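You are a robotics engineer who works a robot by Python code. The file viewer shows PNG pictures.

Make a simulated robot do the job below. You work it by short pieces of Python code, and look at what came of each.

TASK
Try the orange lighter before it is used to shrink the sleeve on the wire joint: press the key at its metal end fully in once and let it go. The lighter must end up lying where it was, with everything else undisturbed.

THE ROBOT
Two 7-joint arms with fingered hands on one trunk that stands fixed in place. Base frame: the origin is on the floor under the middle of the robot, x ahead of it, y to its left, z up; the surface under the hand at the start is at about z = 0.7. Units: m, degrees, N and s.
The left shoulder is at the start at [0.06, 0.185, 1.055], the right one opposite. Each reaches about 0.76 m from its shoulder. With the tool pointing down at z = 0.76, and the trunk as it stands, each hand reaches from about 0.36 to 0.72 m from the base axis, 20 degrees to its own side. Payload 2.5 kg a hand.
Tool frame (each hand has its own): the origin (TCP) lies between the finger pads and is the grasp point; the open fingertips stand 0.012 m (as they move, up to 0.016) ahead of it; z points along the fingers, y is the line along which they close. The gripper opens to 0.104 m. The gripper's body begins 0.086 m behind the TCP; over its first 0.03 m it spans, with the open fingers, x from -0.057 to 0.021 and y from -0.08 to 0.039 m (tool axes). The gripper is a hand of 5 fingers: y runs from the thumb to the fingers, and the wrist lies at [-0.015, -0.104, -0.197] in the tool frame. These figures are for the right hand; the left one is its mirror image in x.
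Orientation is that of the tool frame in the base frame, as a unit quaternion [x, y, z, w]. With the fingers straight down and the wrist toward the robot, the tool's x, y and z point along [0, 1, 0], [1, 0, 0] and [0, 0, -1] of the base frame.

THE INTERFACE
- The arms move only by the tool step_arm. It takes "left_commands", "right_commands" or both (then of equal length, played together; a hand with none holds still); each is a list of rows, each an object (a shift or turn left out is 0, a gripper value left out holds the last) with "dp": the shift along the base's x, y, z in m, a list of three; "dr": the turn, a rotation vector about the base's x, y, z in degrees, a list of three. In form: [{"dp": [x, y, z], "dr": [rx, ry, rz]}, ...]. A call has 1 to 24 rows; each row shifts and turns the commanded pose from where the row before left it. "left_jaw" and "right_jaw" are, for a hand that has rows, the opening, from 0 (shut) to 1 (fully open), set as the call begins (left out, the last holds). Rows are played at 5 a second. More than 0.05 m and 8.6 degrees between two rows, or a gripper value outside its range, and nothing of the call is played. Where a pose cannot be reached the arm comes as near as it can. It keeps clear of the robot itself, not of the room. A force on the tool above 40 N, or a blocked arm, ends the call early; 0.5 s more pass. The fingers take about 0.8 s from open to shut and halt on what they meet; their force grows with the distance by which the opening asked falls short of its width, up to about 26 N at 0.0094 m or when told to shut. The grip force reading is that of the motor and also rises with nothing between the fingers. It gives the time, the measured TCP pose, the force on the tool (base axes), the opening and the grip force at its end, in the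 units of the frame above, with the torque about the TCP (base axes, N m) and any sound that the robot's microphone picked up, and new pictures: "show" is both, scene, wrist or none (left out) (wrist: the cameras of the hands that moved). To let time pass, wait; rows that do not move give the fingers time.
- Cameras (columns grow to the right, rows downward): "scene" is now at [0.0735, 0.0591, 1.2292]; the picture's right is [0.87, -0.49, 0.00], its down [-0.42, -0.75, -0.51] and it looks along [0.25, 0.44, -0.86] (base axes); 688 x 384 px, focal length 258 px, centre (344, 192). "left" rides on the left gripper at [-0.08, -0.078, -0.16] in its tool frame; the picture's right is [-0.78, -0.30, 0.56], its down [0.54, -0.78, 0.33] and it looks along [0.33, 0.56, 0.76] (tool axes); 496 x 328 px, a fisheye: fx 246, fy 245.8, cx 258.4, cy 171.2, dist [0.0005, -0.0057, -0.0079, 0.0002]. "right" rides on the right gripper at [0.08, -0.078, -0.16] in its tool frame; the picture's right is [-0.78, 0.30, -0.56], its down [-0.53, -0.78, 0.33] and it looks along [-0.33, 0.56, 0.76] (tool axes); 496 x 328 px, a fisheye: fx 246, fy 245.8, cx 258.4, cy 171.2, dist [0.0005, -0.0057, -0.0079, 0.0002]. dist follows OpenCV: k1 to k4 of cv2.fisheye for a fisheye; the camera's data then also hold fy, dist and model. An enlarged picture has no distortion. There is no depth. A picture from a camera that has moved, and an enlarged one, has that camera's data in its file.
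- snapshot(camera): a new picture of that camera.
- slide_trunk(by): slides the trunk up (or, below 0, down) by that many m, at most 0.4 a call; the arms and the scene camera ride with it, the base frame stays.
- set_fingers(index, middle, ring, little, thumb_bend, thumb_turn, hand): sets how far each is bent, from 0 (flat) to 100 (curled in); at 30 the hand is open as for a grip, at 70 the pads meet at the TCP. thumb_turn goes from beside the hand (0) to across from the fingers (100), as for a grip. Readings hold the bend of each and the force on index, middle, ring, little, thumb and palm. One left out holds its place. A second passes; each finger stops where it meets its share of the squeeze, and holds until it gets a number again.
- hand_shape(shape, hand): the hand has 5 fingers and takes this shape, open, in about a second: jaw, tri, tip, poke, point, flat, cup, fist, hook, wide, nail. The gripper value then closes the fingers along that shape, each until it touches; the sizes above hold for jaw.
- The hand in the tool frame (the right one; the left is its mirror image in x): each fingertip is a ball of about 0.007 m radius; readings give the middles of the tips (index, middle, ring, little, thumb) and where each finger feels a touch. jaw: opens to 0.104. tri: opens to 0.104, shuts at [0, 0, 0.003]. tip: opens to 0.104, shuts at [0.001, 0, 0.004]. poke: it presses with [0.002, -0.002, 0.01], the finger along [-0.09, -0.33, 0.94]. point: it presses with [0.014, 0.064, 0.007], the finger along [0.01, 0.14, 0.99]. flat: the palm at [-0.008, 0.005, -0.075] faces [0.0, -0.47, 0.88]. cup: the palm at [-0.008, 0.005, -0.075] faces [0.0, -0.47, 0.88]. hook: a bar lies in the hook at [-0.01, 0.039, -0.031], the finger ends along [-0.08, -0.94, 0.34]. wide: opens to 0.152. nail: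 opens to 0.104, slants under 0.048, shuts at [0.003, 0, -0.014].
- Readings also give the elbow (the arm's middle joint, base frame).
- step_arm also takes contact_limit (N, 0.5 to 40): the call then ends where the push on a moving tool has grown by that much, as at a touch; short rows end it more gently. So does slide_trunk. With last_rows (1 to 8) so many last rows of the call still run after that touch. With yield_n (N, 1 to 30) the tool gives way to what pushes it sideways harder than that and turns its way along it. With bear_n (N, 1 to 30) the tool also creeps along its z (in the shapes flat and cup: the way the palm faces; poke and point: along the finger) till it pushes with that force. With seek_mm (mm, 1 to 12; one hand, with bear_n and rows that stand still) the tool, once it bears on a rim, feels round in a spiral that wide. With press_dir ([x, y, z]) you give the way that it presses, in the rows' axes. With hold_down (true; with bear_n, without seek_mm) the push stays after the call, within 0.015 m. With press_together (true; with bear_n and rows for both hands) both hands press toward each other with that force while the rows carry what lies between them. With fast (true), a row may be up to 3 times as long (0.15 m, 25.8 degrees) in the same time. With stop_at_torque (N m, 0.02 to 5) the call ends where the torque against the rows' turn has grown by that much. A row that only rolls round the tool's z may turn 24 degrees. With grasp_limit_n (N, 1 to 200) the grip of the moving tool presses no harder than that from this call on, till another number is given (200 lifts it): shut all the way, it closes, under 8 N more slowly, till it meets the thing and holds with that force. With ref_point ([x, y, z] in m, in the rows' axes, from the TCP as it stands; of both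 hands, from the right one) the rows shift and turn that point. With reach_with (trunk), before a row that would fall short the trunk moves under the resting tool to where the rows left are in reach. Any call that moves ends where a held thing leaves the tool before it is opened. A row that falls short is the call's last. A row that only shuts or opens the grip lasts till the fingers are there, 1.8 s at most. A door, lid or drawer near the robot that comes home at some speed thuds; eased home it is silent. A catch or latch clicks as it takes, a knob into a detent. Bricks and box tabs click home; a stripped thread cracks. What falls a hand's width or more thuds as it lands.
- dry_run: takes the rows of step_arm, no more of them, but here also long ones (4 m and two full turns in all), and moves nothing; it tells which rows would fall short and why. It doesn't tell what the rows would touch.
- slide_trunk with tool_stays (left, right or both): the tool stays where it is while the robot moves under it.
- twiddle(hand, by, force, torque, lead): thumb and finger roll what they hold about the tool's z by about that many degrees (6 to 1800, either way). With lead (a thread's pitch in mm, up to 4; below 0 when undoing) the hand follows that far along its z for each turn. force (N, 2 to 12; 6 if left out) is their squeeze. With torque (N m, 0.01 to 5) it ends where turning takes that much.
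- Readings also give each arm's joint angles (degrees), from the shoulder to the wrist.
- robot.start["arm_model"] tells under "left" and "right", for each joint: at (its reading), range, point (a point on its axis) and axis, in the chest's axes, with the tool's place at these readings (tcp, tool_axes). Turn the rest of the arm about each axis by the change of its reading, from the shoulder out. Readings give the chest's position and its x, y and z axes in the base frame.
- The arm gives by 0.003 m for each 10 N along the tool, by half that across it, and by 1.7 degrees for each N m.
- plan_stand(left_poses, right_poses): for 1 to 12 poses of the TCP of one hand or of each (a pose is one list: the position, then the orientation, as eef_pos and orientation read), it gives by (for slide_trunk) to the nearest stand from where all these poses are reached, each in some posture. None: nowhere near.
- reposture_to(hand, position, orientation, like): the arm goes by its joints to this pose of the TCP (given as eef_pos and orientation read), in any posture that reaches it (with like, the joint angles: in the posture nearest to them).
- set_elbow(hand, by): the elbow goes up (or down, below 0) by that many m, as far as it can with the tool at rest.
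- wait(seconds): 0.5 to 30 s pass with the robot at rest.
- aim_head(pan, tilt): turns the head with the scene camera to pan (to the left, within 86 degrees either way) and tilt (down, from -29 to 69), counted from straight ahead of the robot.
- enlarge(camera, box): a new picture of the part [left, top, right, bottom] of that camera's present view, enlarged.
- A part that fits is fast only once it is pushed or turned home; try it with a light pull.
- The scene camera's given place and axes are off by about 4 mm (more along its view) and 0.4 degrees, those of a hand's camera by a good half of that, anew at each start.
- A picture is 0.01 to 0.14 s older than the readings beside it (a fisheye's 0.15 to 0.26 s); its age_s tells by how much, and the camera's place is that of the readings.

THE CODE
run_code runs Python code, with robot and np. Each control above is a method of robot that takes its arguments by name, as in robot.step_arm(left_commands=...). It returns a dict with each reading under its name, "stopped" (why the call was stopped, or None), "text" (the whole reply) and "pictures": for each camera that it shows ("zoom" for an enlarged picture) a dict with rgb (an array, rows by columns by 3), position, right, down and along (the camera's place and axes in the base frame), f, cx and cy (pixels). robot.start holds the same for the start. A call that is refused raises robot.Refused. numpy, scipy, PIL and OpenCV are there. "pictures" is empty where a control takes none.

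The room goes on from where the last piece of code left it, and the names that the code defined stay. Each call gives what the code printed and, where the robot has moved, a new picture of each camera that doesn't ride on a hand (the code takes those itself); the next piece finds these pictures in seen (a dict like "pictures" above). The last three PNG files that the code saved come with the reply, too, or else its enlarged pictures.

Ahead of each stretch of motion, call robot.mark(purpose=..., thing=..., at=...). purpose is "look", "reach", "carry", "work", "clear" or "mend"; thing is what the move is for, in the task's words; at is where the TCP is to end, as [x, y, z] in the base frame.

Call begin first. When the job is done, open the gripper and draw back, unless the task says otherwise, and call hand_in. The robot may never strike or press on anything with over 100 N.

Request:
begin()

```text
The code runs in /workdir/runs/start0.
time: 0.0
left_eef_pos: [0.3193, 0.3874, 0.9046]
left_orientation: [0.707, 0.707, 0.0, 0.0]
left_ft_force: [-0.1, -0.1, 0.3]
left_wrist_torque: [-0.02, -0.02, 0.03]
left_width: 0.1037
left_grip_force: 0.0
left_shape: jaw
left_bend: [30.0, 30.0, 30.0, 30.0, 30.0, 97.0]
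left_finger forces: [0.0, 0.1, 0.0, 0.1, 0.0, 0.0]
left_fingertips: [[-0.0051, 0.0583, 0.0035], [0.0118, 0.0592, 0.0032], [0.0281, 0.0599, 0.0003], [0.0429, 0.058, -0.0189], [-0.0005, -0.0589, 0.0018]]
left_joint angles: [-15.0, 54.4, 55.1, 127.4, 71.7, -100.7, 6.7]
left_elbow: [0.0358, 0.4115, 0.915]
right_eef_pos: [0.5292, 0.0395, 0.9283]
right_orientation: [0.708, 0.707, 0.0, 0.0]
right_ft_force: [-0.4, 0.2, 0.2]
right_wrist_torque: [0.0, 0.0, -0.02]
right_width: 0.1036
right_grip_force: 0.0
right_shape: jaw
right_bend: [30.0, 30.0, 30.0, 30.0, 30.0, 97.0]
right_finger forces: [0.1, 0.0, 0.0, 0.0, 0.0, 0.0]
right_fingertips: [[0.0065, 0.058, 0.0029], [-0.0113, 0.0599, 0.0038], [-0.0277, 0.0587, 0.0], [-0.0429, 0.057, -0.0189], [-0.0001, -0.0594, 0.0017]]
right_joint angles: [97.7, 10.5, -85.5, 81.7, -118.3, 84.8, -108.6]
right_elbow: [0.328, -0.2167, 1.0941]
trunk travel left (down, up): [-0.45, 0.49]
chest position: [-0.0, -0.0008, 1.0546]
chest axes: [[1.0, -0.0002, 0.0], [0.0002, 1.0, 0.0], [0.0, 0.0, 1.0]]
head pan, tilt: [60.4, 59.3]
at 0 s; pictures: scene
```

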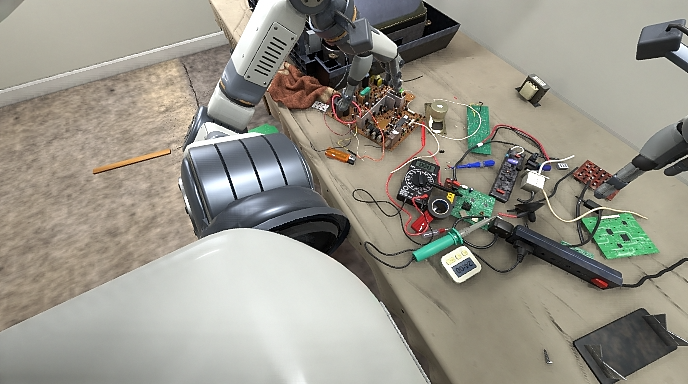

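```python
print(robot.start.keys())
print({k:(v if k!='rgb' else v.shape) for k,v in robot.start['pictures']['scene'].items()})
from PIL import Image
z=robot.enlarge(camera='scene',box=[300,120,400,180])
print({k:(v if k!='rgb' else v.shape) for k,v in z['pictures']['zoom'].items()})
Image.fromarray(z['pictures']['zoom']['rgb']).save('z1.png')
z2=robot.enlarge(camera='scene',box=[250,40,500,240])
Image.fromarray(z2['pictures']['zoom']['rgb']).save('z2.png')
l=robot.snapshot(camera='left')
print(l['pictures'].keys())
Image.fromarray(l['pictures']['left']['rgb']).save('l.png')
```

```text
dict_keys(['stopped', 'text', 'time', 'left_eef_pos', 'left_orientation', 'left_ft_force', 'left_wrist_torque', 'left_width', 'left_grip_force', 'left_shape', 'left_bend', 'left_finger forces', 'left_fingertips', 'left_joint angles', 'left_elbow', 'right_eef_pos', 'right_orientation', 'right_ft_force', 'right_wrist_torque', 'right_width', 'right_grip_force', 'right_shape', 'right_bend', 'right_finger forces', 'right_fingertips', 'right_joint angles', 'right_elbow', 'trunk travel left (down, up)', 'chest position', 'chest axes', 'head pan, tilt', 'pictures', 'arm_model'])
{'position': array([0.0735, 0.0591, 1.2292]), 'right': array([ 0.8696, -0.4937,  0.    ]), 'down': array([-0.4246, -0.748 , -0.5101]), 'along': array([ 0.2518,  0.4436, -0.8601]), 'f': 257.7, 'cx': 344.0, 'cy': 192.0, 'age_s': 0.104, 'rgb': (384, 688, 3)}
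{'position': array([0.0735, 0.0591, 1.2292]), 'right': array([ 0.8696, -0.4937,  0.    ]), 'down': array([-0.4246, -0.748 , -0.5101]), 'along': array([ 0.2518,  0.4436, -0.8601]), 'f': 1649.0, 'cx': 305.6, 'cy': 460.8, 'age_s': 0.104, 'rgb': (384, 688, 3)}
dict_keys(['left'])
at 0 s; pictures: z1.png, z2.png, l.png
```

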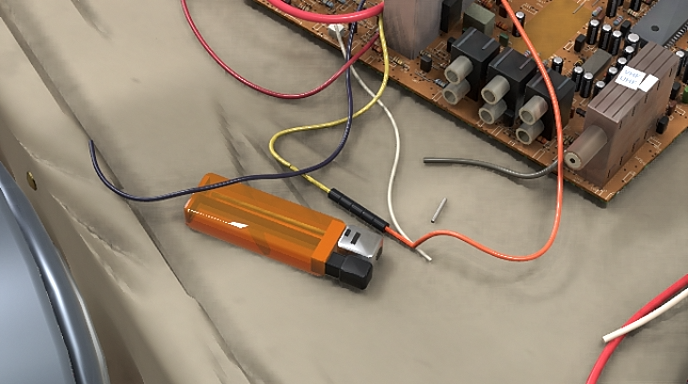

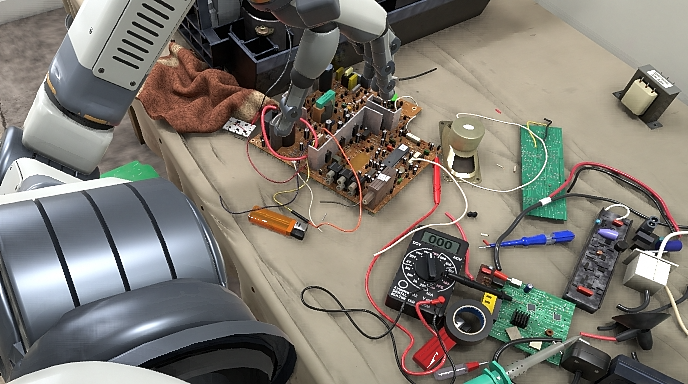

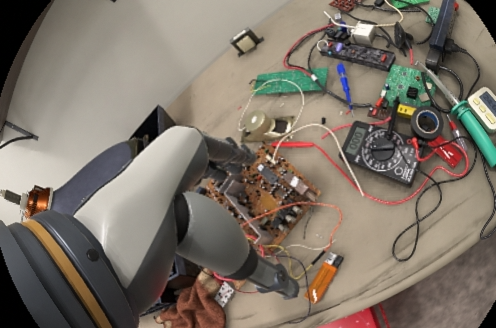

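```python
zs=robot.enlarge(camera='scene',box=[318,140,364,170])['pictures']['zoom']
Image.fromarray(zs['rgb']).save('z1.png')
zl=robot.enlarge(camera='left',box=[275,235,375,315])['pictures']['zoom']
Image.fromarray(zl['rgb']).save('z2.png')
print({k:(v if k!='rgb' else v.shape) for k,v in zs.items()})
print({k:(v if k!='rgb' else v.shape) for k,v in zl.items()})
r=robot.snapshot(camera='right')['pictures']['right']
Image.fromarray(r['rgb']).save('r.png')
print({k:(v if k!='rgb' else v.shape) for k,v in r.items()})
print(robot.start['arm_model'])
```

```text
{'position': array([0.0735, 0.0591, 1.2292]), 'right': array([ 0.8696, -0.4937,  0.    ]), 'down': array([-0.4246, -0.748 , -0.5101]), 'along': array([ 0.2518,  0.4436, -0.8601]), 'f': 3298.0, 'cx': 382.4, 'cy': 665.6, 'age_s': 0.104, 'rgb': (384, 688, 3)}
{'position': array([0.2403, 0.3075, 1.0633]), 'right': array([-0.2978, -0.7749, -0.5576]), 'down': array([-0.7759,  0.5368, -0.3315]), 'along': array([ 0.5562,  0.3338, -0.761 ]), 'f': 947.9, 'cx': -65.7, 'cy': -224.8, 'age_s': 0.202, 'rgb': (496, 496, 3)}
{'position': array([0.4485, 0.1205, 1.0884]), 'right': array([ 0.2939, -0.7772,  0.5565]), 'down': array([-0.778 , -0.5327, -0.333 ]), 'along': array([ 0.5553, -0.3351, -0.7612]), 'f': 246.0, 'cx': 258.4, 'cy': 171.2, 'fy': 245.8, 'dist': array([ 0.0005, -0.0057, -0.0079,  0.0002]), 'model': 'fisheye', 'age_s': 0.18, 'rgb': (328, 496, 3)}
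{'left': {'at': [-14.96, 54.41, 55.08, 127.43, 71.68, -100.73, 6.72], 'range': [[-66.0, 170.0], [-23.0, 147.0], [-147.0, 147.0], [2.0, 144.0], [-164.0, 164.0], [-115.0, 115.0], [-172.0, 172.0]], 'point': [[0.06, 0.1262, 0.0], [0.06, 0.185, 0.0], [0.0478, 0.2509, -0.0455], [0.0339, 0.4141, -0.1419], [0.0959, 0.4232, -0.0836], [0.2139, 0.4029, 0.0465], [0.247, 0.4028, 0.0026]], 'axis': [[0.0, -1.0, 0.0], [0.9661, 0.0, -0.2582], [0.1503, -0.8132, 0.5623], [0.6719, -0.3332, -0.6615], [-0.6673, 0.1152, -0.7358], [-0.094, -0.9931, -0.0703], [-0.6017, 0.0004, 0.7987]], 'slides': [False, False, False, False, False, False, False], 'tcp': [0.3183, 0.3878, -0.1507], 'tool_axes': [[0.0005, 1.0, -0.0001], [1.0, -0.0005, -0.0001], [-0.0001, -0.0001, -1.0]]}, 'right': {'at': [97.72, 10.49, -85.55, 81.71, -118.35, 84.84, -108.61], 'range': [[-66.0, 170.0], [-23.0, 147.0], [-147.0, 147.0], [2.0, 144.0], [-164.0, 164.0], [-115.0, 115.0], [-172.0, 172.0]], 'point': [[0.06, -0.1262, 0.0], [0.06, -0.185, 0.0], [0.1389, -0.1997, 0.0107], [0.3265, -0.2146, 0.0377], [0.3709, -0.1425, 0.0499], [0.4254, 0.0244, 0.071], [0.4585, 0.0244, 0.0271]], 'axis': [[0.0, -1.0, 0.0], [0.1343, 0.0, -0.9909], [0.9744, -0.1821, 0.1321], [-0.1479, -0.0764, 0.986], [0.3081, 0.9438, 0.1193], [-0.7568, 0.3192, -0.5703], [0.6018, -0.0001, -0.7986]], 'slides': [False, False, False, False, False, False, False], 'tcp': [0.5298, 0.0394, -0.1262], 'tool_axes': [[0.0001, 1.0, -0.0001], [1.0, -0.0001, 0.0], [0.0, -0.0001, -1.0]]}}
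at 0 s; pictures: z1.png, z2.png, r.png
```

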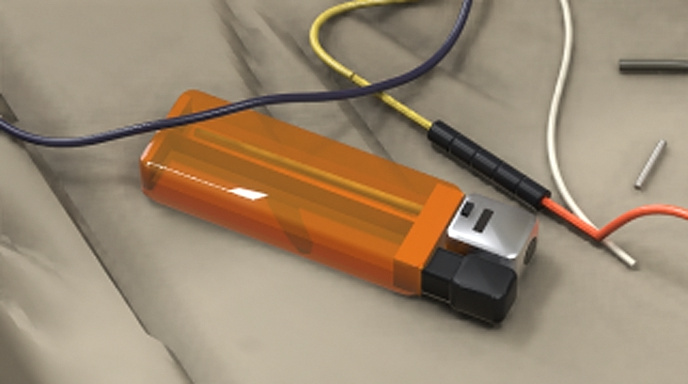

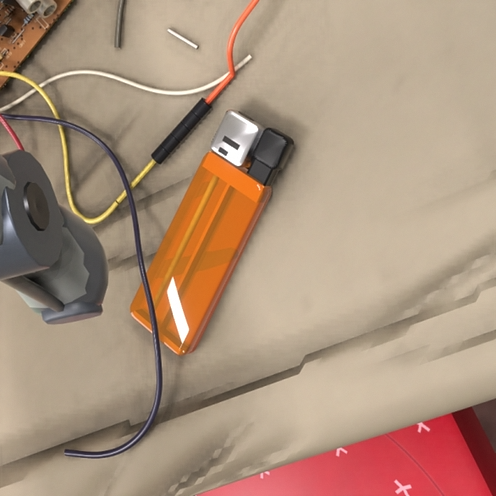

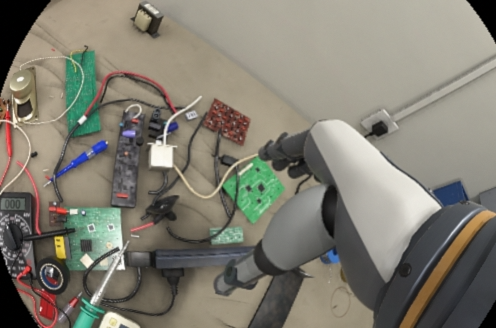

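```python
def ray(c,p):
    d=c['along']+c['right']*(p[0]-c['cx'])/c['f']+c['down']*(p[1]-c['cy'])/c['f']
    return c['position'],d/np.linalg.norm(d)
def tri(*cp):
    A=np.zeros((3,3));b=np.zeros(3);rs=[]
    for c,p in cp:
        o,d=ray(c,p);M=np.eye(3)-np.outer(d,d);A+=M;b+=M@o;rs.append((o,M))
    x=np.linalg.solve(A,b)
    return x,[np.linalg.norm(M@(x-o)) for o,M in rs]
def onz(c,p,z):
    o,d=ray(c,p);return o+d*(z-o[2])/d[2]
def proj(c,X):
    v=np.array(X)-c['position'];w=v@c['along']
    return np.array([c['cx']+c['f']*(v@c['right'])/w,c['cy']+c['f']*(v@c['down'])/w])
np.set_printoptions(precision=4,suppress=True)
P={'slot':((482,221),(231,143)),'sslot':((467,209),(223,152)),'tailfar':((185,92),(132,312)),'tailnear':((142,163),(180,352)),
'sl1':((433,128),(157,160)),'sl2':((547,202),(207,103)),'white':((633,263),(250,58)),'pin1':((663,143),(169,31)),'pin2':((638,186),(198,46)),'grey':((620,66),(118,46))}
for k,(a,b) in P.items():
    x,e=tri((zs,a),(zl,b));print(k,x,np.round(e,4))
Image.fromarray(zl['rgb']).resize((992,992),Image.LANCZOS).save('z2.png')
Image.fromarray(zs['rgb']).resize((1376,768),Image.LANCZOS).save('z1.png')
```

```text
slot [0.2942 0.4074 0.7086] [0.0001 0.0001]
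sslot [0.2927 0.4111 0.7093] [0.0001 0.0001]
tailfar [0.2584 0.4664 0.7082] [0.0002 0.0002]
tailnear [0.2425 0.4555 0.7068] [0. 0.]
sl1 [0.3005 0.4377 0.7019] [0.0001 0.0001]
sl2 [0.3116 0.4114 0.6996] [0.0004 0.0004]
white [0.3189 0.3895 0.6993] [0.0001 0.0001]
pin1 [0.3411 0.4133 0.6986] [0.0001 0.0001]
pin2 [0.3306 0.4054 0.6995] [0.0004 0.0004]
grey [0.3448 0.4353 0.6982] [0.0004 0.0004]
at 0 s; pictures: z2.png, z1.png
```

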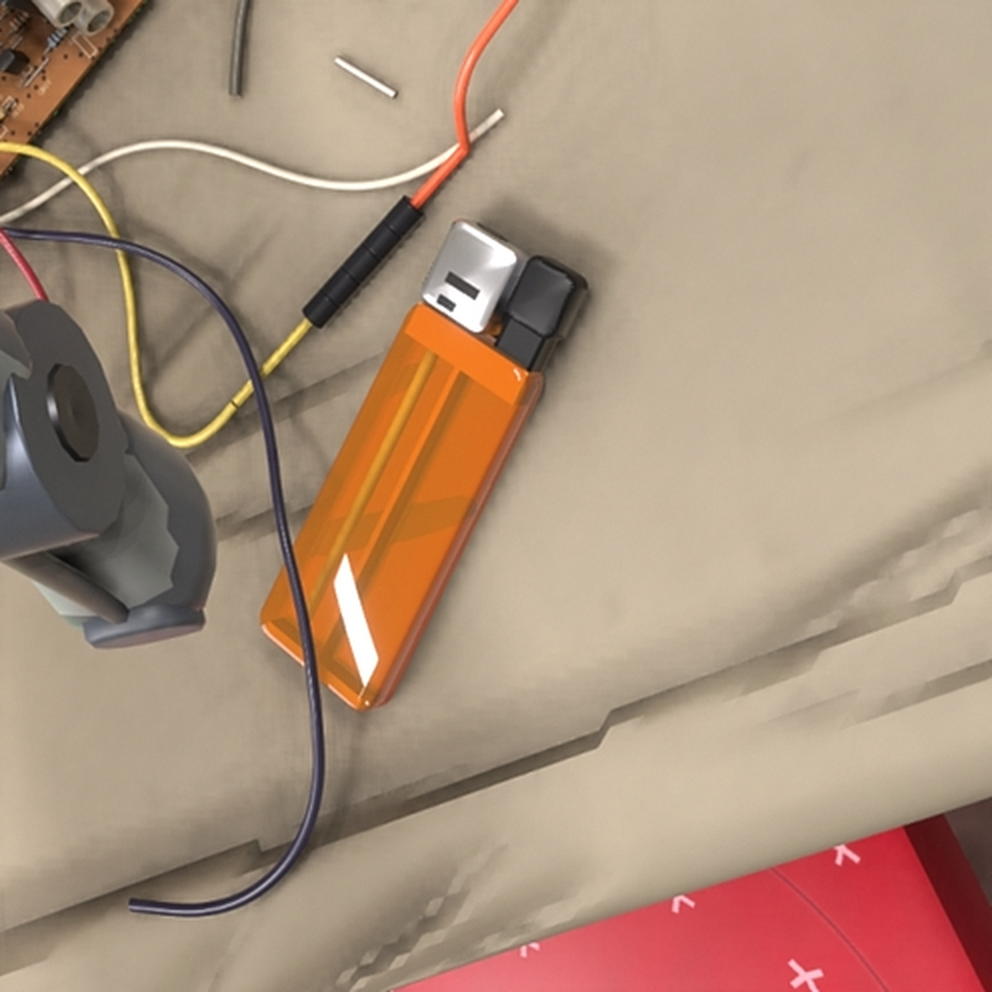

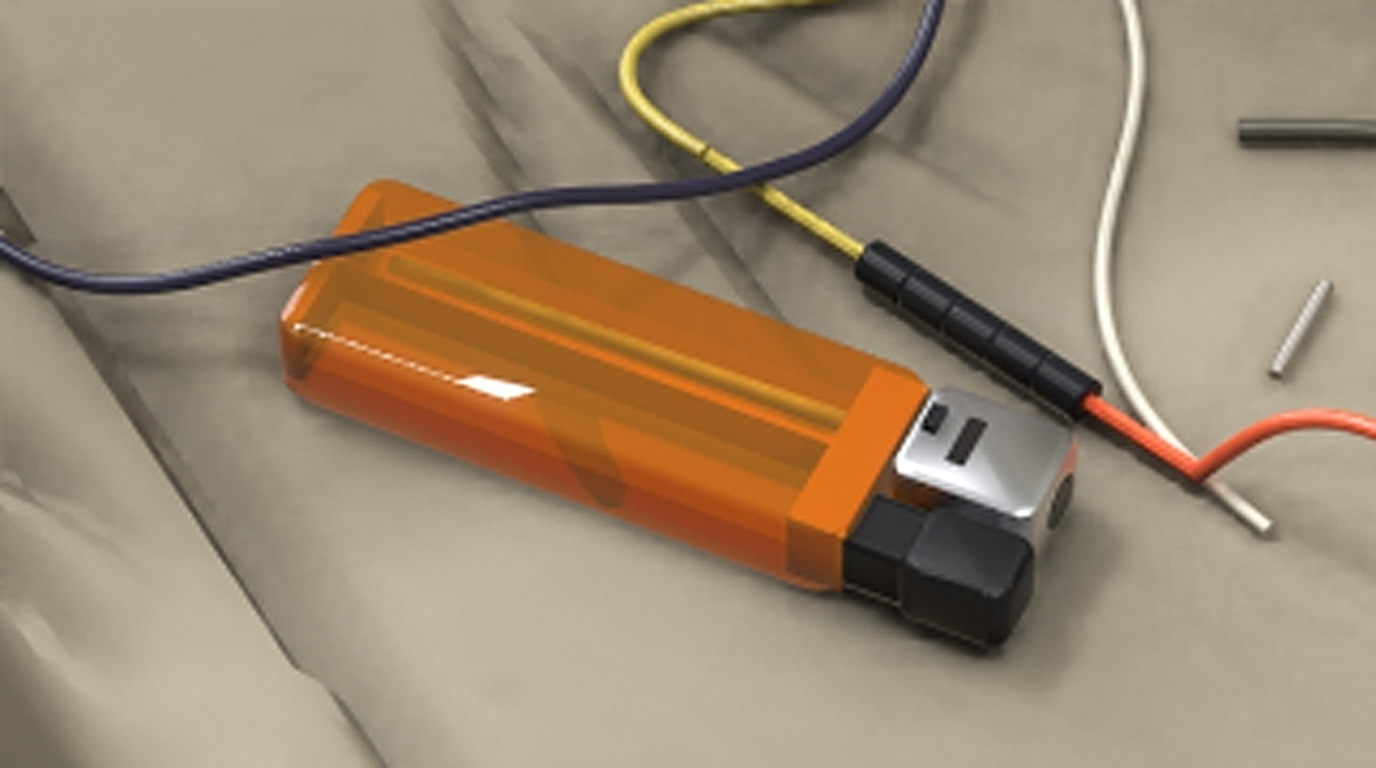

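```python
import cv2
def ortho(c,z,x0,x1,y0,y1,res=0.0002,grid=0.01):
    # picture: up = +x, left = +y
    xs=np.arange(x1,x0,-res);ys=np.arange(y1,y0,-res)
    X,Y=np.meshgrid(xs,ys,indexing='ij')
    V=np.stack([X,Y,np.full_like(X,z)],-1)-c['position']
    w=V@c['along'];u=c['cx']+c['f']*(V@c['right'])/w;v=c['cy']+c['f']*(V@c['down'])/w
    im=cv2.remap(c['rgb'],u.astype(np.float32),v.astype(np.float32),cv2.INTER_CUBIC)
    im=im.copy()
    if grid:
        for x in np.arange(np.ceil(x0/grid)*grid,x1,grid):
            r=int(round((x1-x)/res));cv2.line(im,(0,r),(12,r),(0,0,255),1);cv2.putText(im,'%.2f'%x,(14,r+4),0,0.4,(0,0,255),1)
            for y in np.arange(np.ceil(y0/grid)*grid,y1,grid):
                cc=int(round((y1-y)/res));cv2.circle(im,(cc,r),1,(0,0,255),-1)
        for y in np.arange(np.ceil(y0/grid)*grid,y1,grid):
            cc=int(round((y1-y)/res));cv2.putText(im,'%.2f'%y,(cc-14,12),0,0.4,(0,0,255),1)
    return im
Image.fromarray(ortho(zl,0.709,0.20,0.35,0.36,0.51)).save('o1.png')
Image.fromarray(ortho(zs,0.709,0.20,0.35,0.36,0.51)).save('o2.png')
# dark wire
wl=np.array([(0,232),(60,237),(130,246),(190,275),(235,325),(262,400),(275,480),(288,560),(305,640),(316,720),(318,780),(300,850),(260,893),(200,910),(133,906)])/2
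ws=np.array([(937,0),(915,60),(860,130),(780,170),(700,186),(620,193),(540,200),(460,217),(380,237),(300,254),(220,275),(140,286),(70,280),(0,245)])/2
from scipy.interpolate import interp1d
t=np.linspace(0,len(wl)-1,600);WL=interp1d(np.arange(len(wl)),wl,axis=0,kind='cubic')(t)
for p in ws:
    res=[(sum(tri((zs,p),(zl,q))[1]),i) for i,q in enumerate(WL)]
    e,i=min(res);print(p,WL[i],tri((zs,p),(zl,WL[i]))[0],round(e,5))
```

```text
[468.5   0. ] [ 79.4946 128.2851] [0.3215 0.4596 0.7079] 1e-05
[457.5  30. ] [ 30.1728 118.5089] [0.3563 0.5203 0.6197] 1e-05
[430.  65.] [112.4654 154.7099] [0.3093 0.4542 0.6998] 6e-05
[390.  85.] [125.5205 180.6526] [0.2989 0.4529 0.7009] 0.00011
[350.  93.] [132.3976 206.6212] [0.2895 0.4532 0.7034] 0.0001
[310.   96.5] [136.5216 232.781 ] [0.2808 0.4544 0.7061] 9e-05
[270. 100.] [140.4191 259.9627] [0.2722 0.4558 0.7086] 6e-05
[230.  108.5] [145.4539 286.92  ] [0.264  0.4577 0.7088] 8e-05
[190.  118.5] [151.3439 313.9426] [0.2558 0.4595 0.7087] 6e-05
[150. 127.] [155.7564 341.2673] [0.2478 0.4619 0.7081] 0.00012
[110.  137.5] [158.8648 368.0966] [0.2404 0.4656 0.7054] 9e-05
[ 70. 143.] [158.4028 394.8461] [0.2334 0.4704 0.7029] 6e-05
[ 35. 140.] [153.2772 416.7826] [0.228  0.4759 0.7012] 5e-05
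[  0.  122.5] [140.457  438.7836] [0.2235 0.4829 0.7021] 3e-05
at 0 s; pictures: o1.png, o2.png
```

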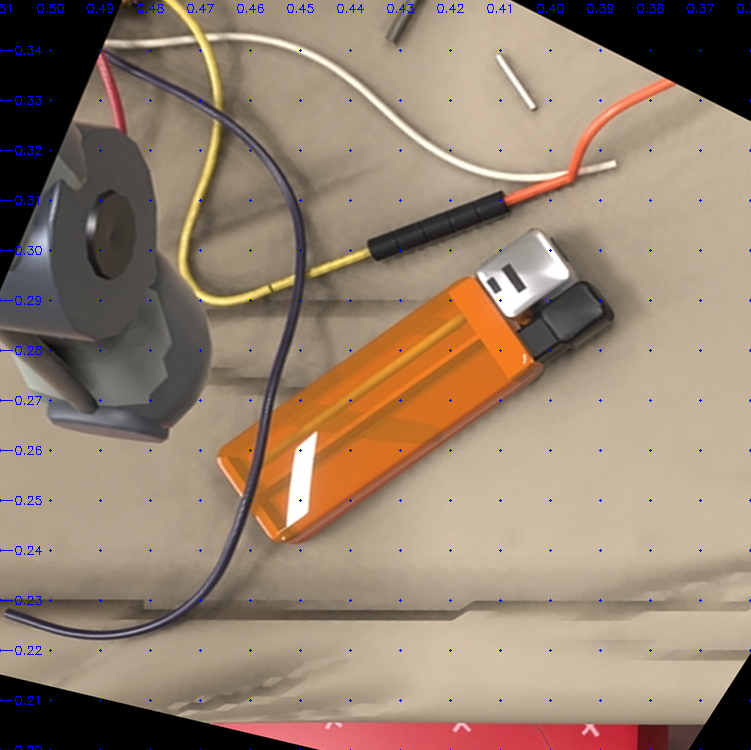

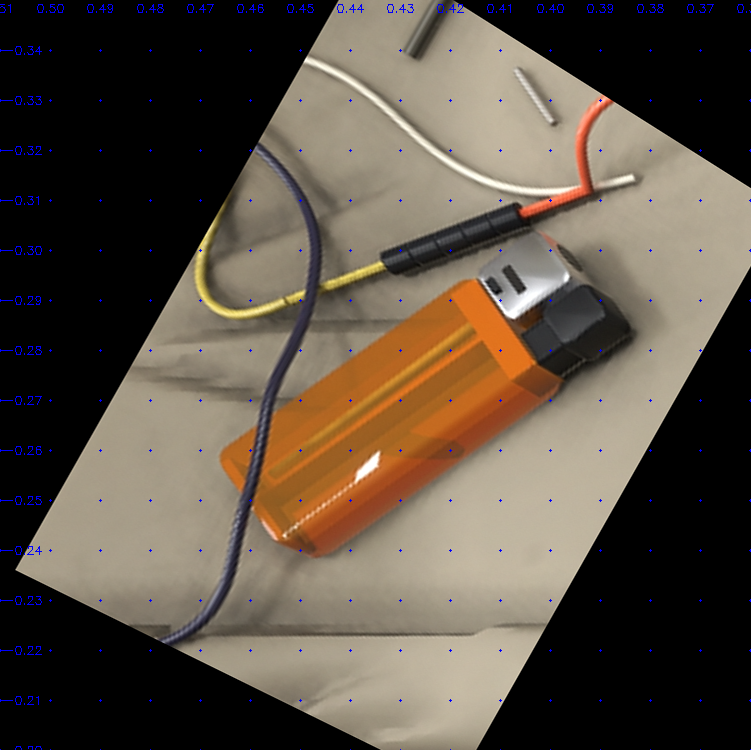

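```python
def ortho2(c,O,u,v,a0,a1,b0,b1,res=0.0001,grid=0.005):
    A,B=np.meshgrid(np.arange(a0,a1,res),np.arange(b0,b1,res))
    V=O+A[...,None]*u+B[...,None]*v-c['position']
    w=V@c['along'];uu=c['cx']+c['f']*(V@c['right'])/w;vv=c['cy']+c['f']*(V@c['down'])/w
    im=cv2.remap(c['rgb'],uu.astype(np.float32),vv.astype(np.float32),cv2.INTER_CUBIC).copy()
    for a in np.arange(np.ceil(a0/grid-1e-6)*grid,a1,grid):
        cc=int(round((a-a0)/res));cv2.putText(im,'%d'%round(a*1000),(cc-8,12),0,0.4,(0,0,255),1)
        for b in np.arange(np.ceil(b0/grid-1e-6)*grid,b1,grid):
            r=int(round((b-b0)/res));cv2.circle(im,(cc,r),1,(0,255,255),-1)
    for b in np.arange(np.ceil(b0/grid-1e-6)*grid,b1,grid):
        r=int(round((b-b0)/res));cv2.putText(im,'%d'%round(b*1000),(2,r+4),0,0.4,(0,0,255),1)
    return im
th=np.radians(-54.8)
U=np.array([np.cos(th),np.sin(th),0]);Vv=np.array([np.sin(th),-np.cos(th),0])
O=np.array([0.2727,0.4275,0.7085])
zl2=robot.enlarge(camera='left',box=[295,243,355,308])['pictures']['zoom']
a=ortho2(zl2,O,U,Vv,-0.065,0.055,-0.025,0.025);b=ortho2(zs,O,U,Vv,-0.065,0.055,-0.025,0.025)
Image.fromarray(np.vstack([a,b])).save('o1.png')
z=robot.enlarge(camera='scene',box=[580,110,688,210])['pictures']['zoom'];Image.fromarray(z['rgb']).save('z1.png')
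z=robot.enlarge(camera='scene',box=[320,30,420,125])['pictures']['zoom'];Image.fromarray(z['rgb']).save('z2.png')
```

```text
at 0 s; pictures: o1.png, z1.png, z2.png
```

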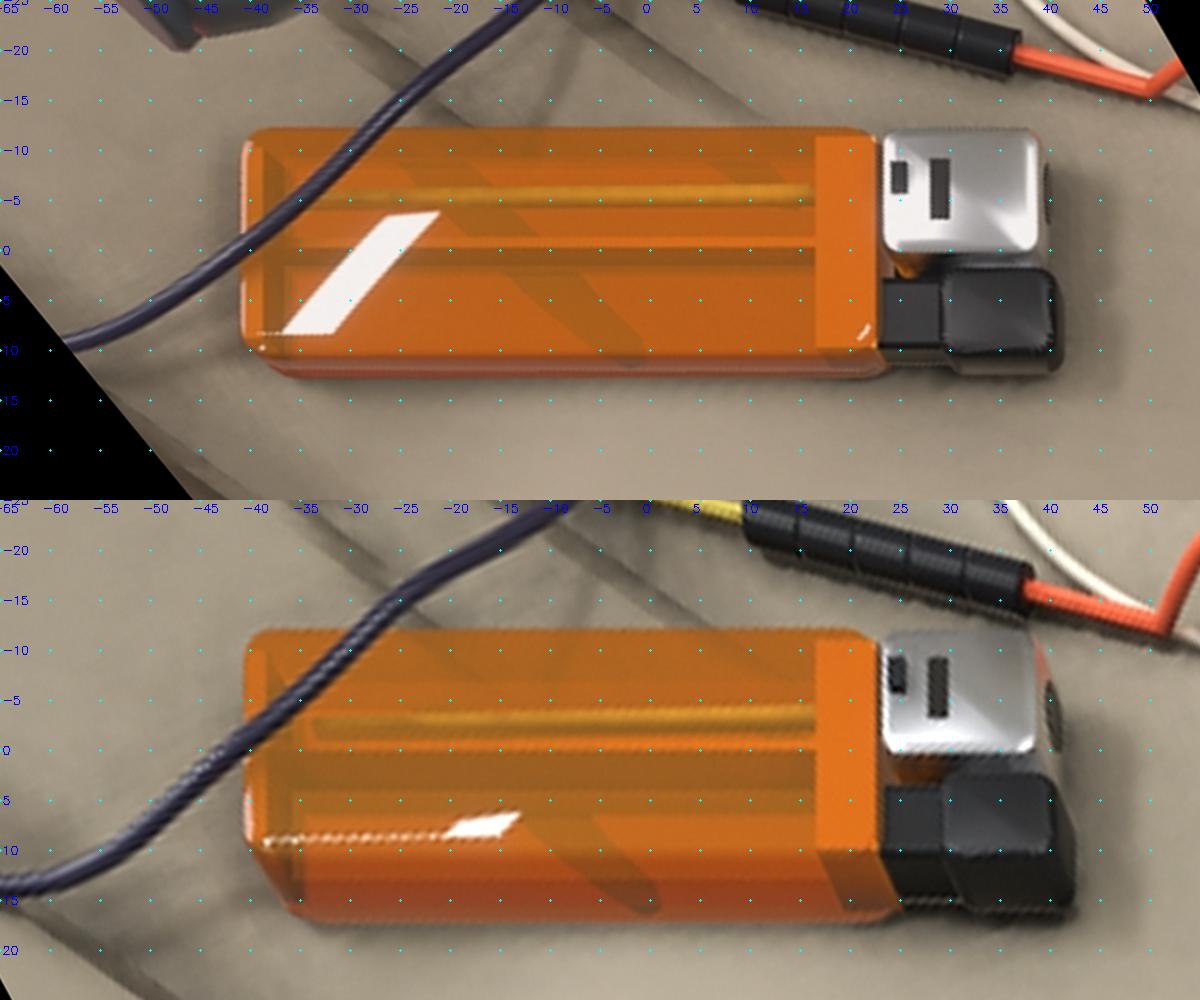

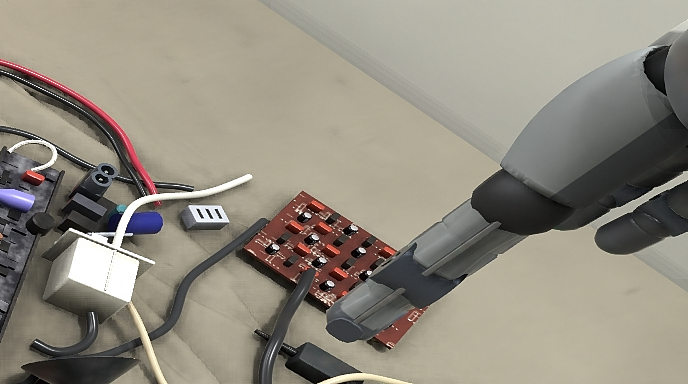

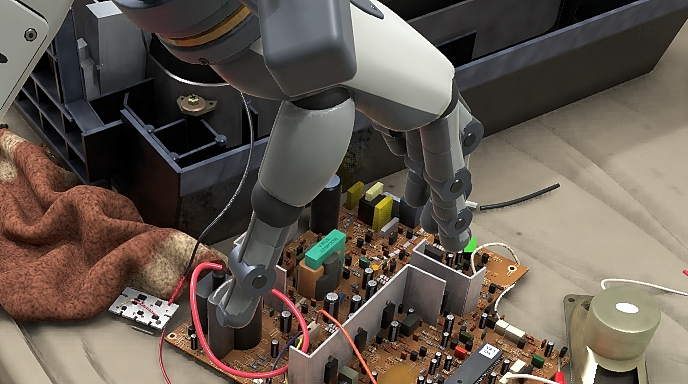

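```python
from scipy.spatial.transform import Rotation as R
zh=z
S=robot.start
p0=np.array(S['left_eef_pos']);R0=R.from_quat(S['left_orientation'])
x,e=tri((zh,(260,281)),(zl,(37,205)));print('thumb joint',R0.inv().apply(x-p0),e)
x,e=tri((zh,(230,319)),(zl,(72,315)));print('thumb end',R0.inv().apply(x-p0),e)
for t in S['left_fingertips']:
    X=p0+R0.apply(t);print(t,proj(zh,X),proj(zl,X))
zf=robot.enlarge(camera='left',box=[170,110,330,310])['pictures']['zoom'];Image.fromarray(zf['rgb']).resize((992,992),Image.LANCZOS).save('z1.png')
print([proj(zf,p0+R0.apply(t))*2 for t in S['left_fingertips']], zf['rgb'].shape)
for yaw in (-54.8,-48,125.2):
    tgt=O+Vv*0.005;tgt[2]=0.712
    d=robot.dry_run(left_commands=[{'dp':list(tgt-p0+[0,0,0.05]),'dr':[0,0,yaw]},{'dp':[0,0,-0.05]}])
    print(yaw,d['text'])
```

```text
thumb joint [-0.0074 -0.0534 -0.0154] [np.float64(0.0003319137711439221), np.float64(0.00033191377114415464)]
thumb end [ 0.0022 -0.0658  0.0064] [np.float64(0.00276357003496825), np.float64(0.002763570034968346)]
[-0.0051, 0.0583, 0.0035] [456.436  232.6962] [-101.1573 -277.9755]
[0.0118, 0.0592, 0.0032] [437.7968 211.9509] [-155.8493 -242.6129]
[0.0281, 0.0599, 0.0003] [420.8405 187.9031] [-212.9395 -213.0258]
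[0.0429, 0.058, -0.0189] [406.0938 136.8048] [-311.6181 -199.5126]
[-0.0005, -0.0589, 0.0018] [240.4261 306.9317] [ 64.6729 251.0488]
[array([502.312 , 222.2798]), array([441.0944, 261.8617]), array([377.1925, 294.979 ]), array([266.7398, 310.1046]), array([687.9285, 814.4254])] (496, 496, 3)
-54.8 every row is in reach
left fingertips at the last pose, as now bent (base frame): [[0.296, 0.374, 0.709], [0.311, 0.383, 0.708], [0.325, 0.392, 0.712], [0.336, 0.403, 0.731], [0.234, 0.473, 0.71]]
-48 every row is in reach
left fingertips at the last pose, as now bent (base frame): [[0.302, 0.378, 0.709], [0.315, 0.388, 0.708], [0.329, 0.399, 0.712], [0.338, 0.411, 0.731], [0.228, 0.469, 0.71]]
125.2 every row is in reach
left fingertips at the last pose, as now bent (base frame): [[0.239, 0.476, 0.709], [0.225, 0.467, 0.708], [0.21, 0.458, 0.712], [0.2, 0.447, 0.731], [0.302, 0.377, 0.71]]
at 0 s; pictures: scene, z1.png
```

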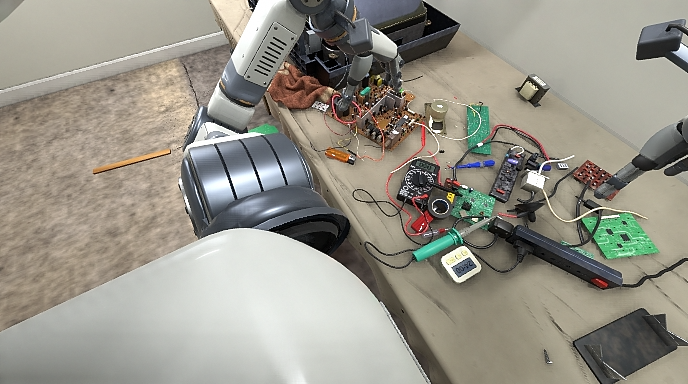

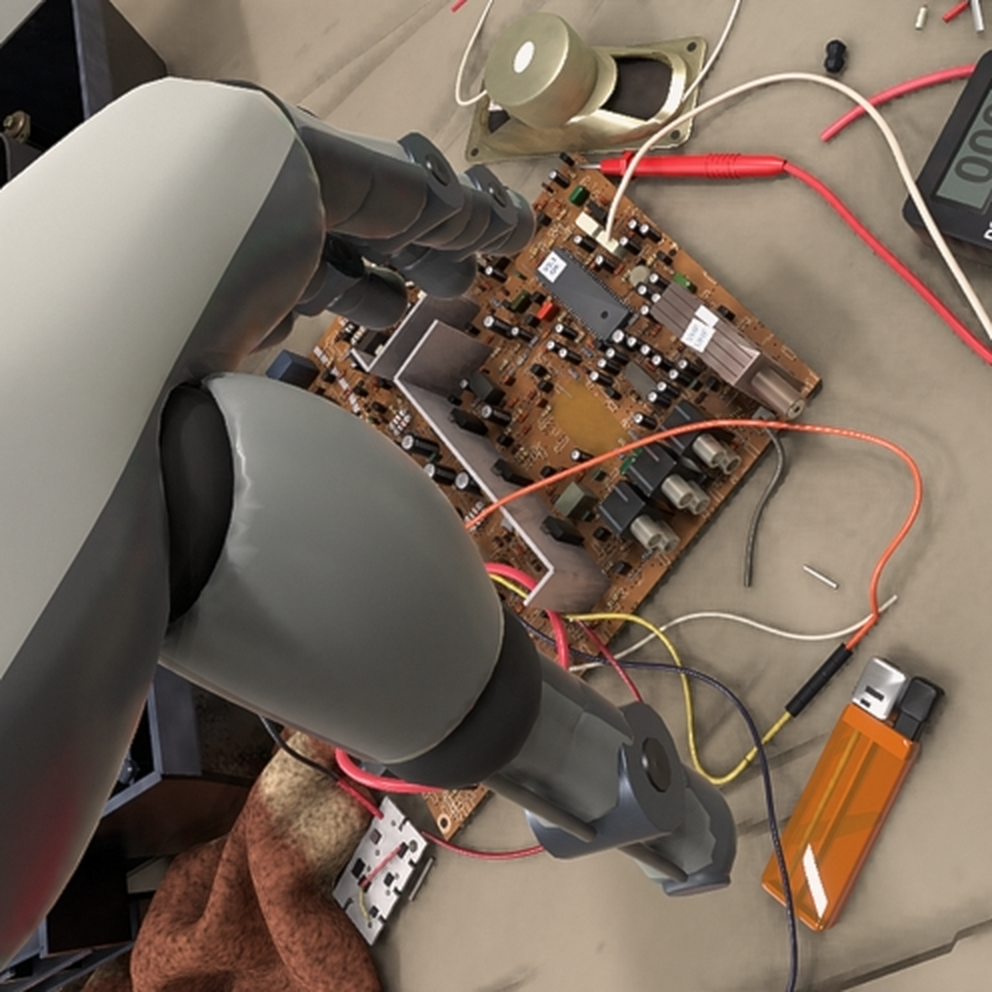

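```python
zw=robot.enlarge(camera='scene',box=[300,120,400,180])['pictures']['zoom']
ol=np.array([(876,612),(875,580),(893,545),(915,505),(917,475),(895,448),(850,434),(790,426),(720,424),(650,440),(580,467),(520,495),(470,525)])/2
os_=np.array([(412,245),(430,235),(460,238),(490,252),(520,258),(548,246),(559,210),(560,160),(555,110),(540,60),(520,25),(505,0)])
t=np.linspace(0,len(ol)-1,600);OL=interp1d(np.arange(len(ol)),ol,axis=0,kind='cubic')(t)
for p in os_:
    E=np.array([sum(tri((zw,p),(zf,q))[1]) for q in OL])
    idx=[i for i in range(1,len(E)-1) if E[i]<=E[i-1] and E[i]<=E[i+1] and E[i]<0.002]
    print(p,[ (tri((zw,p),(zf,OL[i]))[0]) for i in idx])
```

```text
[412 245] []
[430 235] [array([0.3204, 0.3935, 0.7097])]
[460 238] [array([0.3277, 0.3835, 0.7143])]
[490 252] [array([0.3347, 0.3724, 0.7133]), array([  6.3639,   7.6038, -11.1942])]
[520 258] [array([0.3421, 0.3627, 0.7157]), array([ 1.7377,  1.9401, -1.9524])]
[548 246] [array([0.3549, 0.3622, 0.7157]), array([ 0.8556,  0.9013, -0.1977])]
[559 210] [array([0.3661, 0.3722, 0.7203]), array([0.5992, 0.6215, 0.3152])]
[560 160] [array([0.3733, 0.3851, 0.733 ]), array([0.4767, 0.4975, 0.5618])]
[555 110] [array([0.3679, 0.3873, 0.7621]), array([0.4141, 0.4389, 0.6886])]
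[540  60] [array([0.3347, 0.3621, 0.8275]), array([0.3959, 0.4331, 0.7333])]
[520  25] [array([0.3045, 0.3385, 0.878 ]), array([0.4012, 0.4555, 0.7311])]
[505   0] [array([0.2934, 0.3332, 0.8975]), array([0.402 , 0.4687, 0.7336])]
at 0 s; pictures: 016_zoom.png
```

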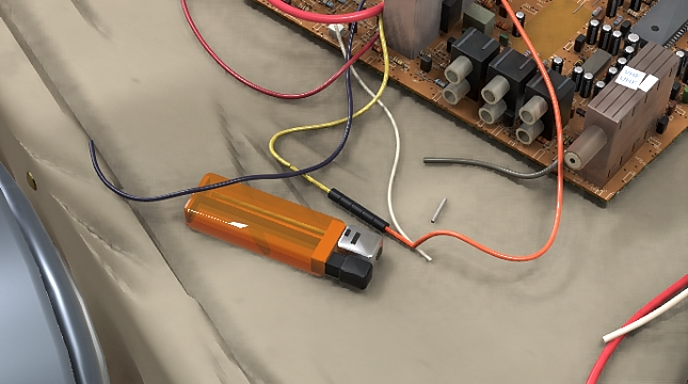

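```python
G=O+Vv*0.004;G[2]=0.712
robot.mark(purpose='reach',thing='orange lighter',at=[float(a) for a in G])
r=robot.hand_shape(shape='tip',hand='left')
print(r['text'])
zf=robot.enlarge(camera='left',box=[170,110,330,310])['pictures']['zoom'];Image.fromarray(zf['rgb']).resize((992,992),Image.LANCZOS).save('z1.png')
zh=robot.enlarge(camera='scene',box=[320,30,420,125])['pictures']['zoom'];Image.fromarray(zh['rgb']).save('z2.png')
```

```text
time: 0.9
left_eef_pos: [0.3192, 0.3875, 0.9046]
left_orientation: [0.707, 0.707, 0.0, 0.0]
left_ft_force: [-0.2, -0.1, 0.3]
left_wrist_torque: [0.01, 0.0, 0.01]
left_width: 0.0983
left_grip_force: 0.1
left_shape: tip
left_bend: [31.0, 90.0, 93.0, 92.0, 30.0, 97.0]
left_finger forces: [0.1, 0.0, 0.0, 0.1, 0.1, 0.0]
left_fingertips: [[0.0005, 0.0583, 0.0025], [0.0094, -0.0028, -0.0426], [0.0253, -0.007, -0.052], [0.0374, -0.0081, -0.0552], [-0.0005, -0.0589, 0.0018]]
left_joint angles: [-15.0, 54.4, 55.1, 127.4, 71.7, -100.7, 6.7]
left_elbow: [0.0358, 0.4115, 0.915]
right_eef_pos: [0.5292, 0.0396, 0.9283]
right_orientation: [0.708, 0.707, 0.0, 0.0]
right_ft_force: [0.6, 0.1, 0.0]
right_wrist_torque: [-0.04, 0.0, -0.01]
right_width: 0.1036
right_grip_force: 0.0
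right_shape: jaw
right_bend: [30.0, 30.0, 30.0, 30.0, 30.0, 97.0]
right_finger forces: [0.0, 0.1, 0.0, 0.0, 0.1, 0.0]
right_fingertips: [[0.0065, 0.058, 0.0029], [-0.0113, 0.0599, 0.0038], [-0.0277, 0.0587, 0.0], [-0.0429, 0.057, -0.0189], [-0.0001, -0.0594, 0.0017]]
right_joint angles: [97.7, 10.5, -85.5, 81.7, -118.3, 84.8, -108.6]
right_elbow: [0.328, -0.2167, 1.0941]
trunk travel left (down, up): [-0.45, 0.49]
chest position: [-0.0, -0.0008, 1.0546]
chest axes: [[1.0, 0.0, 0.0], [0.0, 1.0, 0.0], [0.0, 0.0, 1.0]]
head pan, tilt: [60.4, 59.3]
at 1 s; pictures: scene, z1.png, z2.png
```

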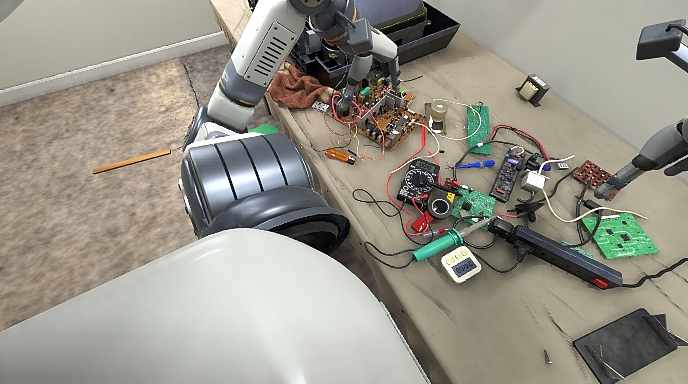

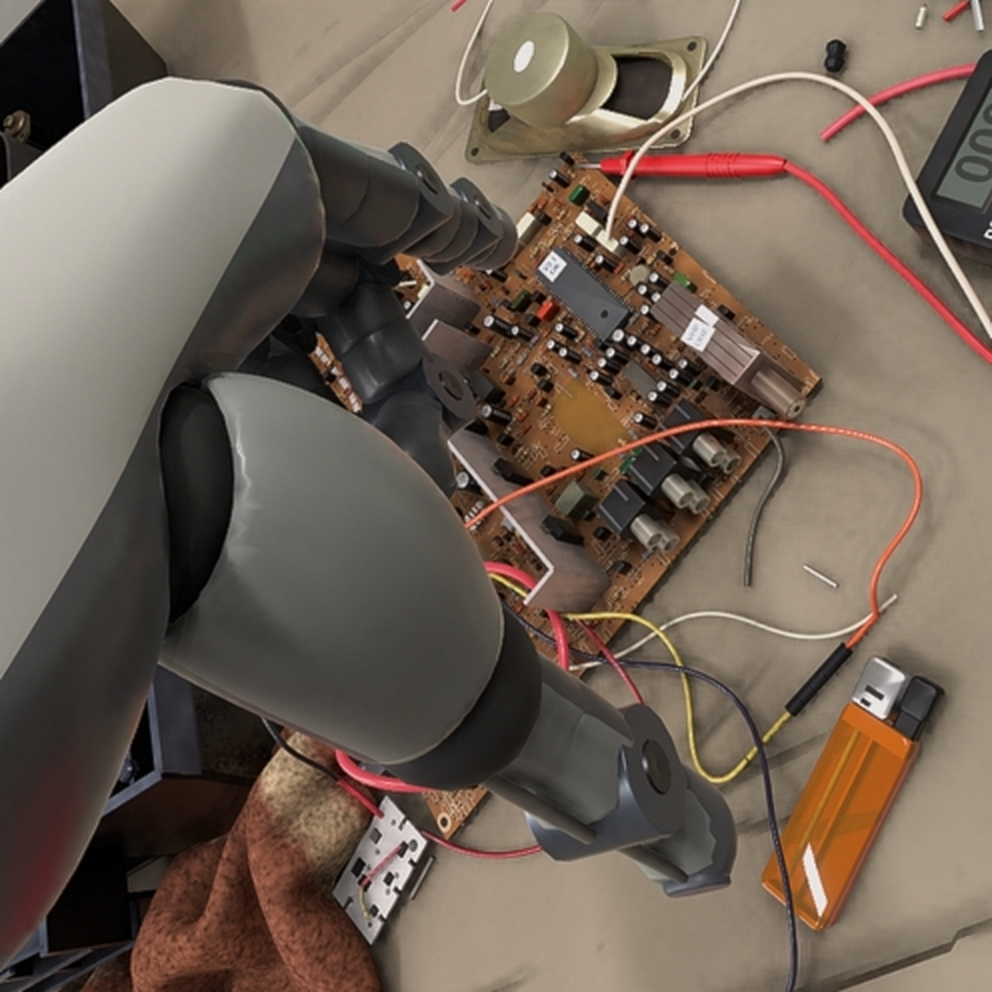

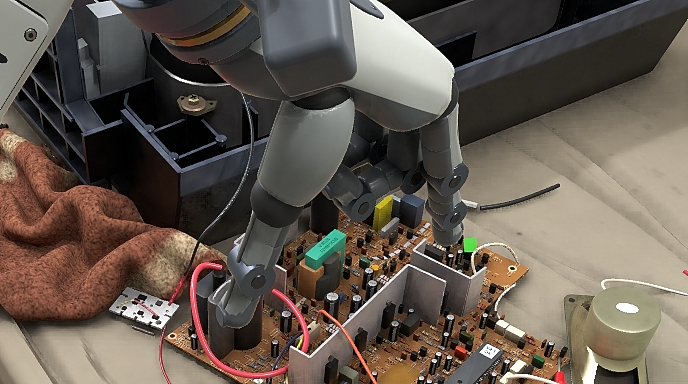

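```python
def rows_to(p_from,R_from,p_to,R_to,n,ease=True,rot_done=1.0):
    s=np.linspace(0,1,n+1)
    f=(lambda s:0.5*s+0.5*(3*s**2-2*s**3)) if ease else (lambda s:s)
    sp=f(s);sr=f(np.clip(s/rot_done,0,1))
    rv=(R_to*R_from.inv()).as_rotvec(degrees=True)
    return [{'dp':[float(a) for a in (p_to-p_from)*(sp[i+1]-sp[i])],'dr':[float(a) for a in rv*(sr[i+1]-sr[i])]} for i in range(n)]
def Rdown(yaw):
    a=np.radians(yaw);y=np.array([np.cos(a),np.sin(a),0]);z=np.array([0,0,-1.]);return R.from_matrix(np.column_stack([np.cross(y,z),y,z]))
pc=np.array(r['left_eef_pos']);Rc=R.from_quat(r['left_orientation'])
H=O+Vv*0.001;H[2]=0.742
rows=rows_to(pc,Rc,H,Rdown(-62.5),11)
d=robot.dry_run(left_commands=rows);print(d['text'])
if 'every row is in reach' in d['text']:
    r=robot.step_arm(left_commands=rows,left_jaw=0.92,show='wrist')
    print(r['text'])
    Image.fromarray(r['pictures']['left']['rgb']).save('l.png')
```

```text
every row is in reach
left fingertips at the last pose, as now bent (base frame): [[0.298, 0.376, 0.74], [0.277, 0.434, 0.785], [0.29, 0.445, 0.794], [0.3, 0.452, 0.797], [0.244, 0.48, 0.74]]
time: 3.5
left_eef_pos: [0.2715, 0.4275, 0.7418]
left_orientation: [0.971, 0.238, -0.001, 0.001]
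left_ft_force: [1.2, 0.4, -0.3]
left_wrist_torque: [0.02, -0.02, 0.01]
left_width: 0.0954
left_grip_force: 0.1
left_shape: tip
left_bend: [34.0, 93.0, 95.0, 96.0, 33.0, 97.0]
left_finger forces: [0.1, 0.1, 0.0, 0.0, 0.0, 0.0]
left_fingertips: [[-0.0005, 0.0496, 0.0052], [0.0093, -0.003, -0.0474], [0.0248, -0.0068, -0.056], [0.0364, -0.0081, -0.0625], [0.0001, -0.0565, 0.0033]]
left_joint angles: [-21.0, 49.2, 42.6, 90.1, 89.2, -99.5, -81.7]
left_elbow: [0.0141, 0.3996, 0.8952]
right_eef_pos: [0.5292, 0.0395, 0.9284]
right_orientation: [0.708, 0.707, 0.0, 0.0]
right_ft_force: [-0.3, -0.4, 0.2]
right_wrist_torque: [0.03, -0.01, 0.01]
right_width: 0.1036
right_grip_force: 0.1
right_shape: jaw
right_bend: [30.0, 30.0, 30.0, 30.0, 30.0, 97.0]
right_finger forces: [0.0, 0.1, 0.1, 0.1, 0.1, 0.0]
right_fingertips: [[0.0065, 0.058, 0.0029], [-0.0113, 0.0599, 0.0038], [-0.0277, 0.0587, 0.0], [-0.0429, 0.057, -0.0189], [-0.0001, -0.0594, 0.0017]]
right_joint angles: [97.7, 10.5, -85.6, 81.7, -118.4, 84.8, -108.6]
right_elbow: [0.328, -0.2167, 1.0941]
left joints allow a turn about the tool's z of: [120.0, -330.0]
trunk travel left (down, up): [-0.45, 0.49]
chest position: [-0.0, -0.0008, 1.0548]
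chest axes: [[1.0, 0.0, 0.0], [0.0, 1.0, 0.0], [0.0, 0.0, 1.0]]
head pan, tilt: [60.4, 59.3]
at 4 s; pictures: scene, l.png
```

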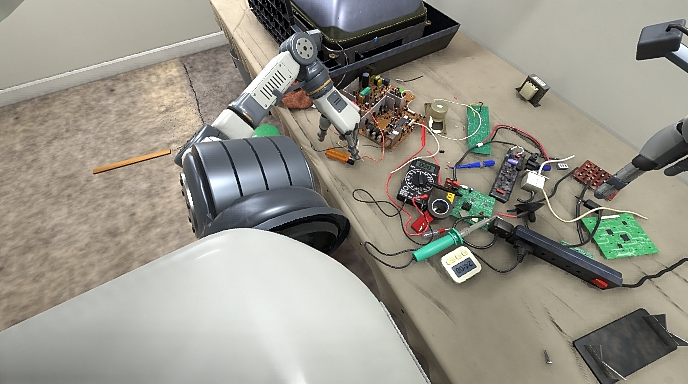

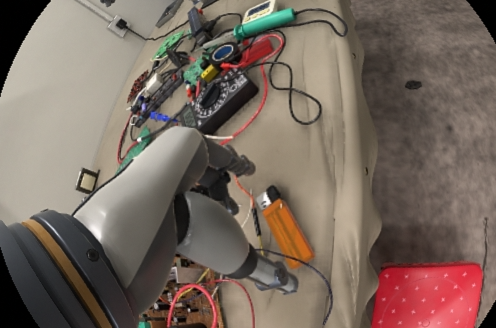

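```python
def tips(r):
    p=np.array(r['left_eef_pos']);Q=R.from_quat(r['left_orientation'])
    return [p+Q.apply(t) for t in r['left_fingertips']]
def lf(X): return np.array([(X-O)@U,(X-O)@Vv,X[2]])*1000
zl3=robot.enlarge(camera='left',box=[215,145,335,300])['pictures']['zoom']
zs3=robot.enlarge(camera='scene',box=[308,122,372,172])['pictures']['zoom']
T=tips(r);print([lf(t) for t in T])
def draw(c,pts,scale=2):
    im=cv2.resize(c['rgb'],None,fx=scale,fy=scale,interpolation=cv2.INTER_CUBIC)
    for X,rad in pts:
        q=(proj(c,X)+0.5)*scale-0.5;w=(X-c['position'])@c['along']
        cv2.circle(im,(int(q[0]),int(q[1])),max(1,int(rad*c['f']/w*scale)),(0,255,0),1)
    return im
pts=[(T[0],0.007),(T[4],0.007)]
Image.fromarray(draw(zl3,pts)).save('z1.png');Image.fromarray(draw(zs3,pts)).save('z2.png')
a=ortho2(zl3,O,U,Vv,-0.065,0.055,-0.025,0.025);b=ortho2(zs3,O,U,Vv,-0.065,0.055,-0.025,0.025)
Image.fromarray(np.vstack([a,b])).save('o1.png')
print({k:(v if k!='rgb' else v.shape) for k,v in zl3.items()})
```

```text
[array([ 48.4054,   8.0972, 736.674 ]), array([ -2.4796,  -8.7591, 789.1729]), array([ -4.1906, -24.6494, 797.7298]), array([ -3.941 , -36.336 , 804.1998]), array([-56.671 ,  -6.6368, 738.4169])]
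{'position': array([0.1642, 0.4604, 0.9017]), 'right': array([-0.8254, -0.0992, -0.5557]), 'down': array([ 0.1134,  0.9353, -0.3354]), 'along': array([ 0.553 , -0.3398, -0.7607]), 'f': 697.2, 'cx': 192.1, 'cy': 76.8, 'age_s': 0.198, 'rgb': (496, 496, 3)}
at 4 s; pictures: z1.png, z2.png, o1.png
```

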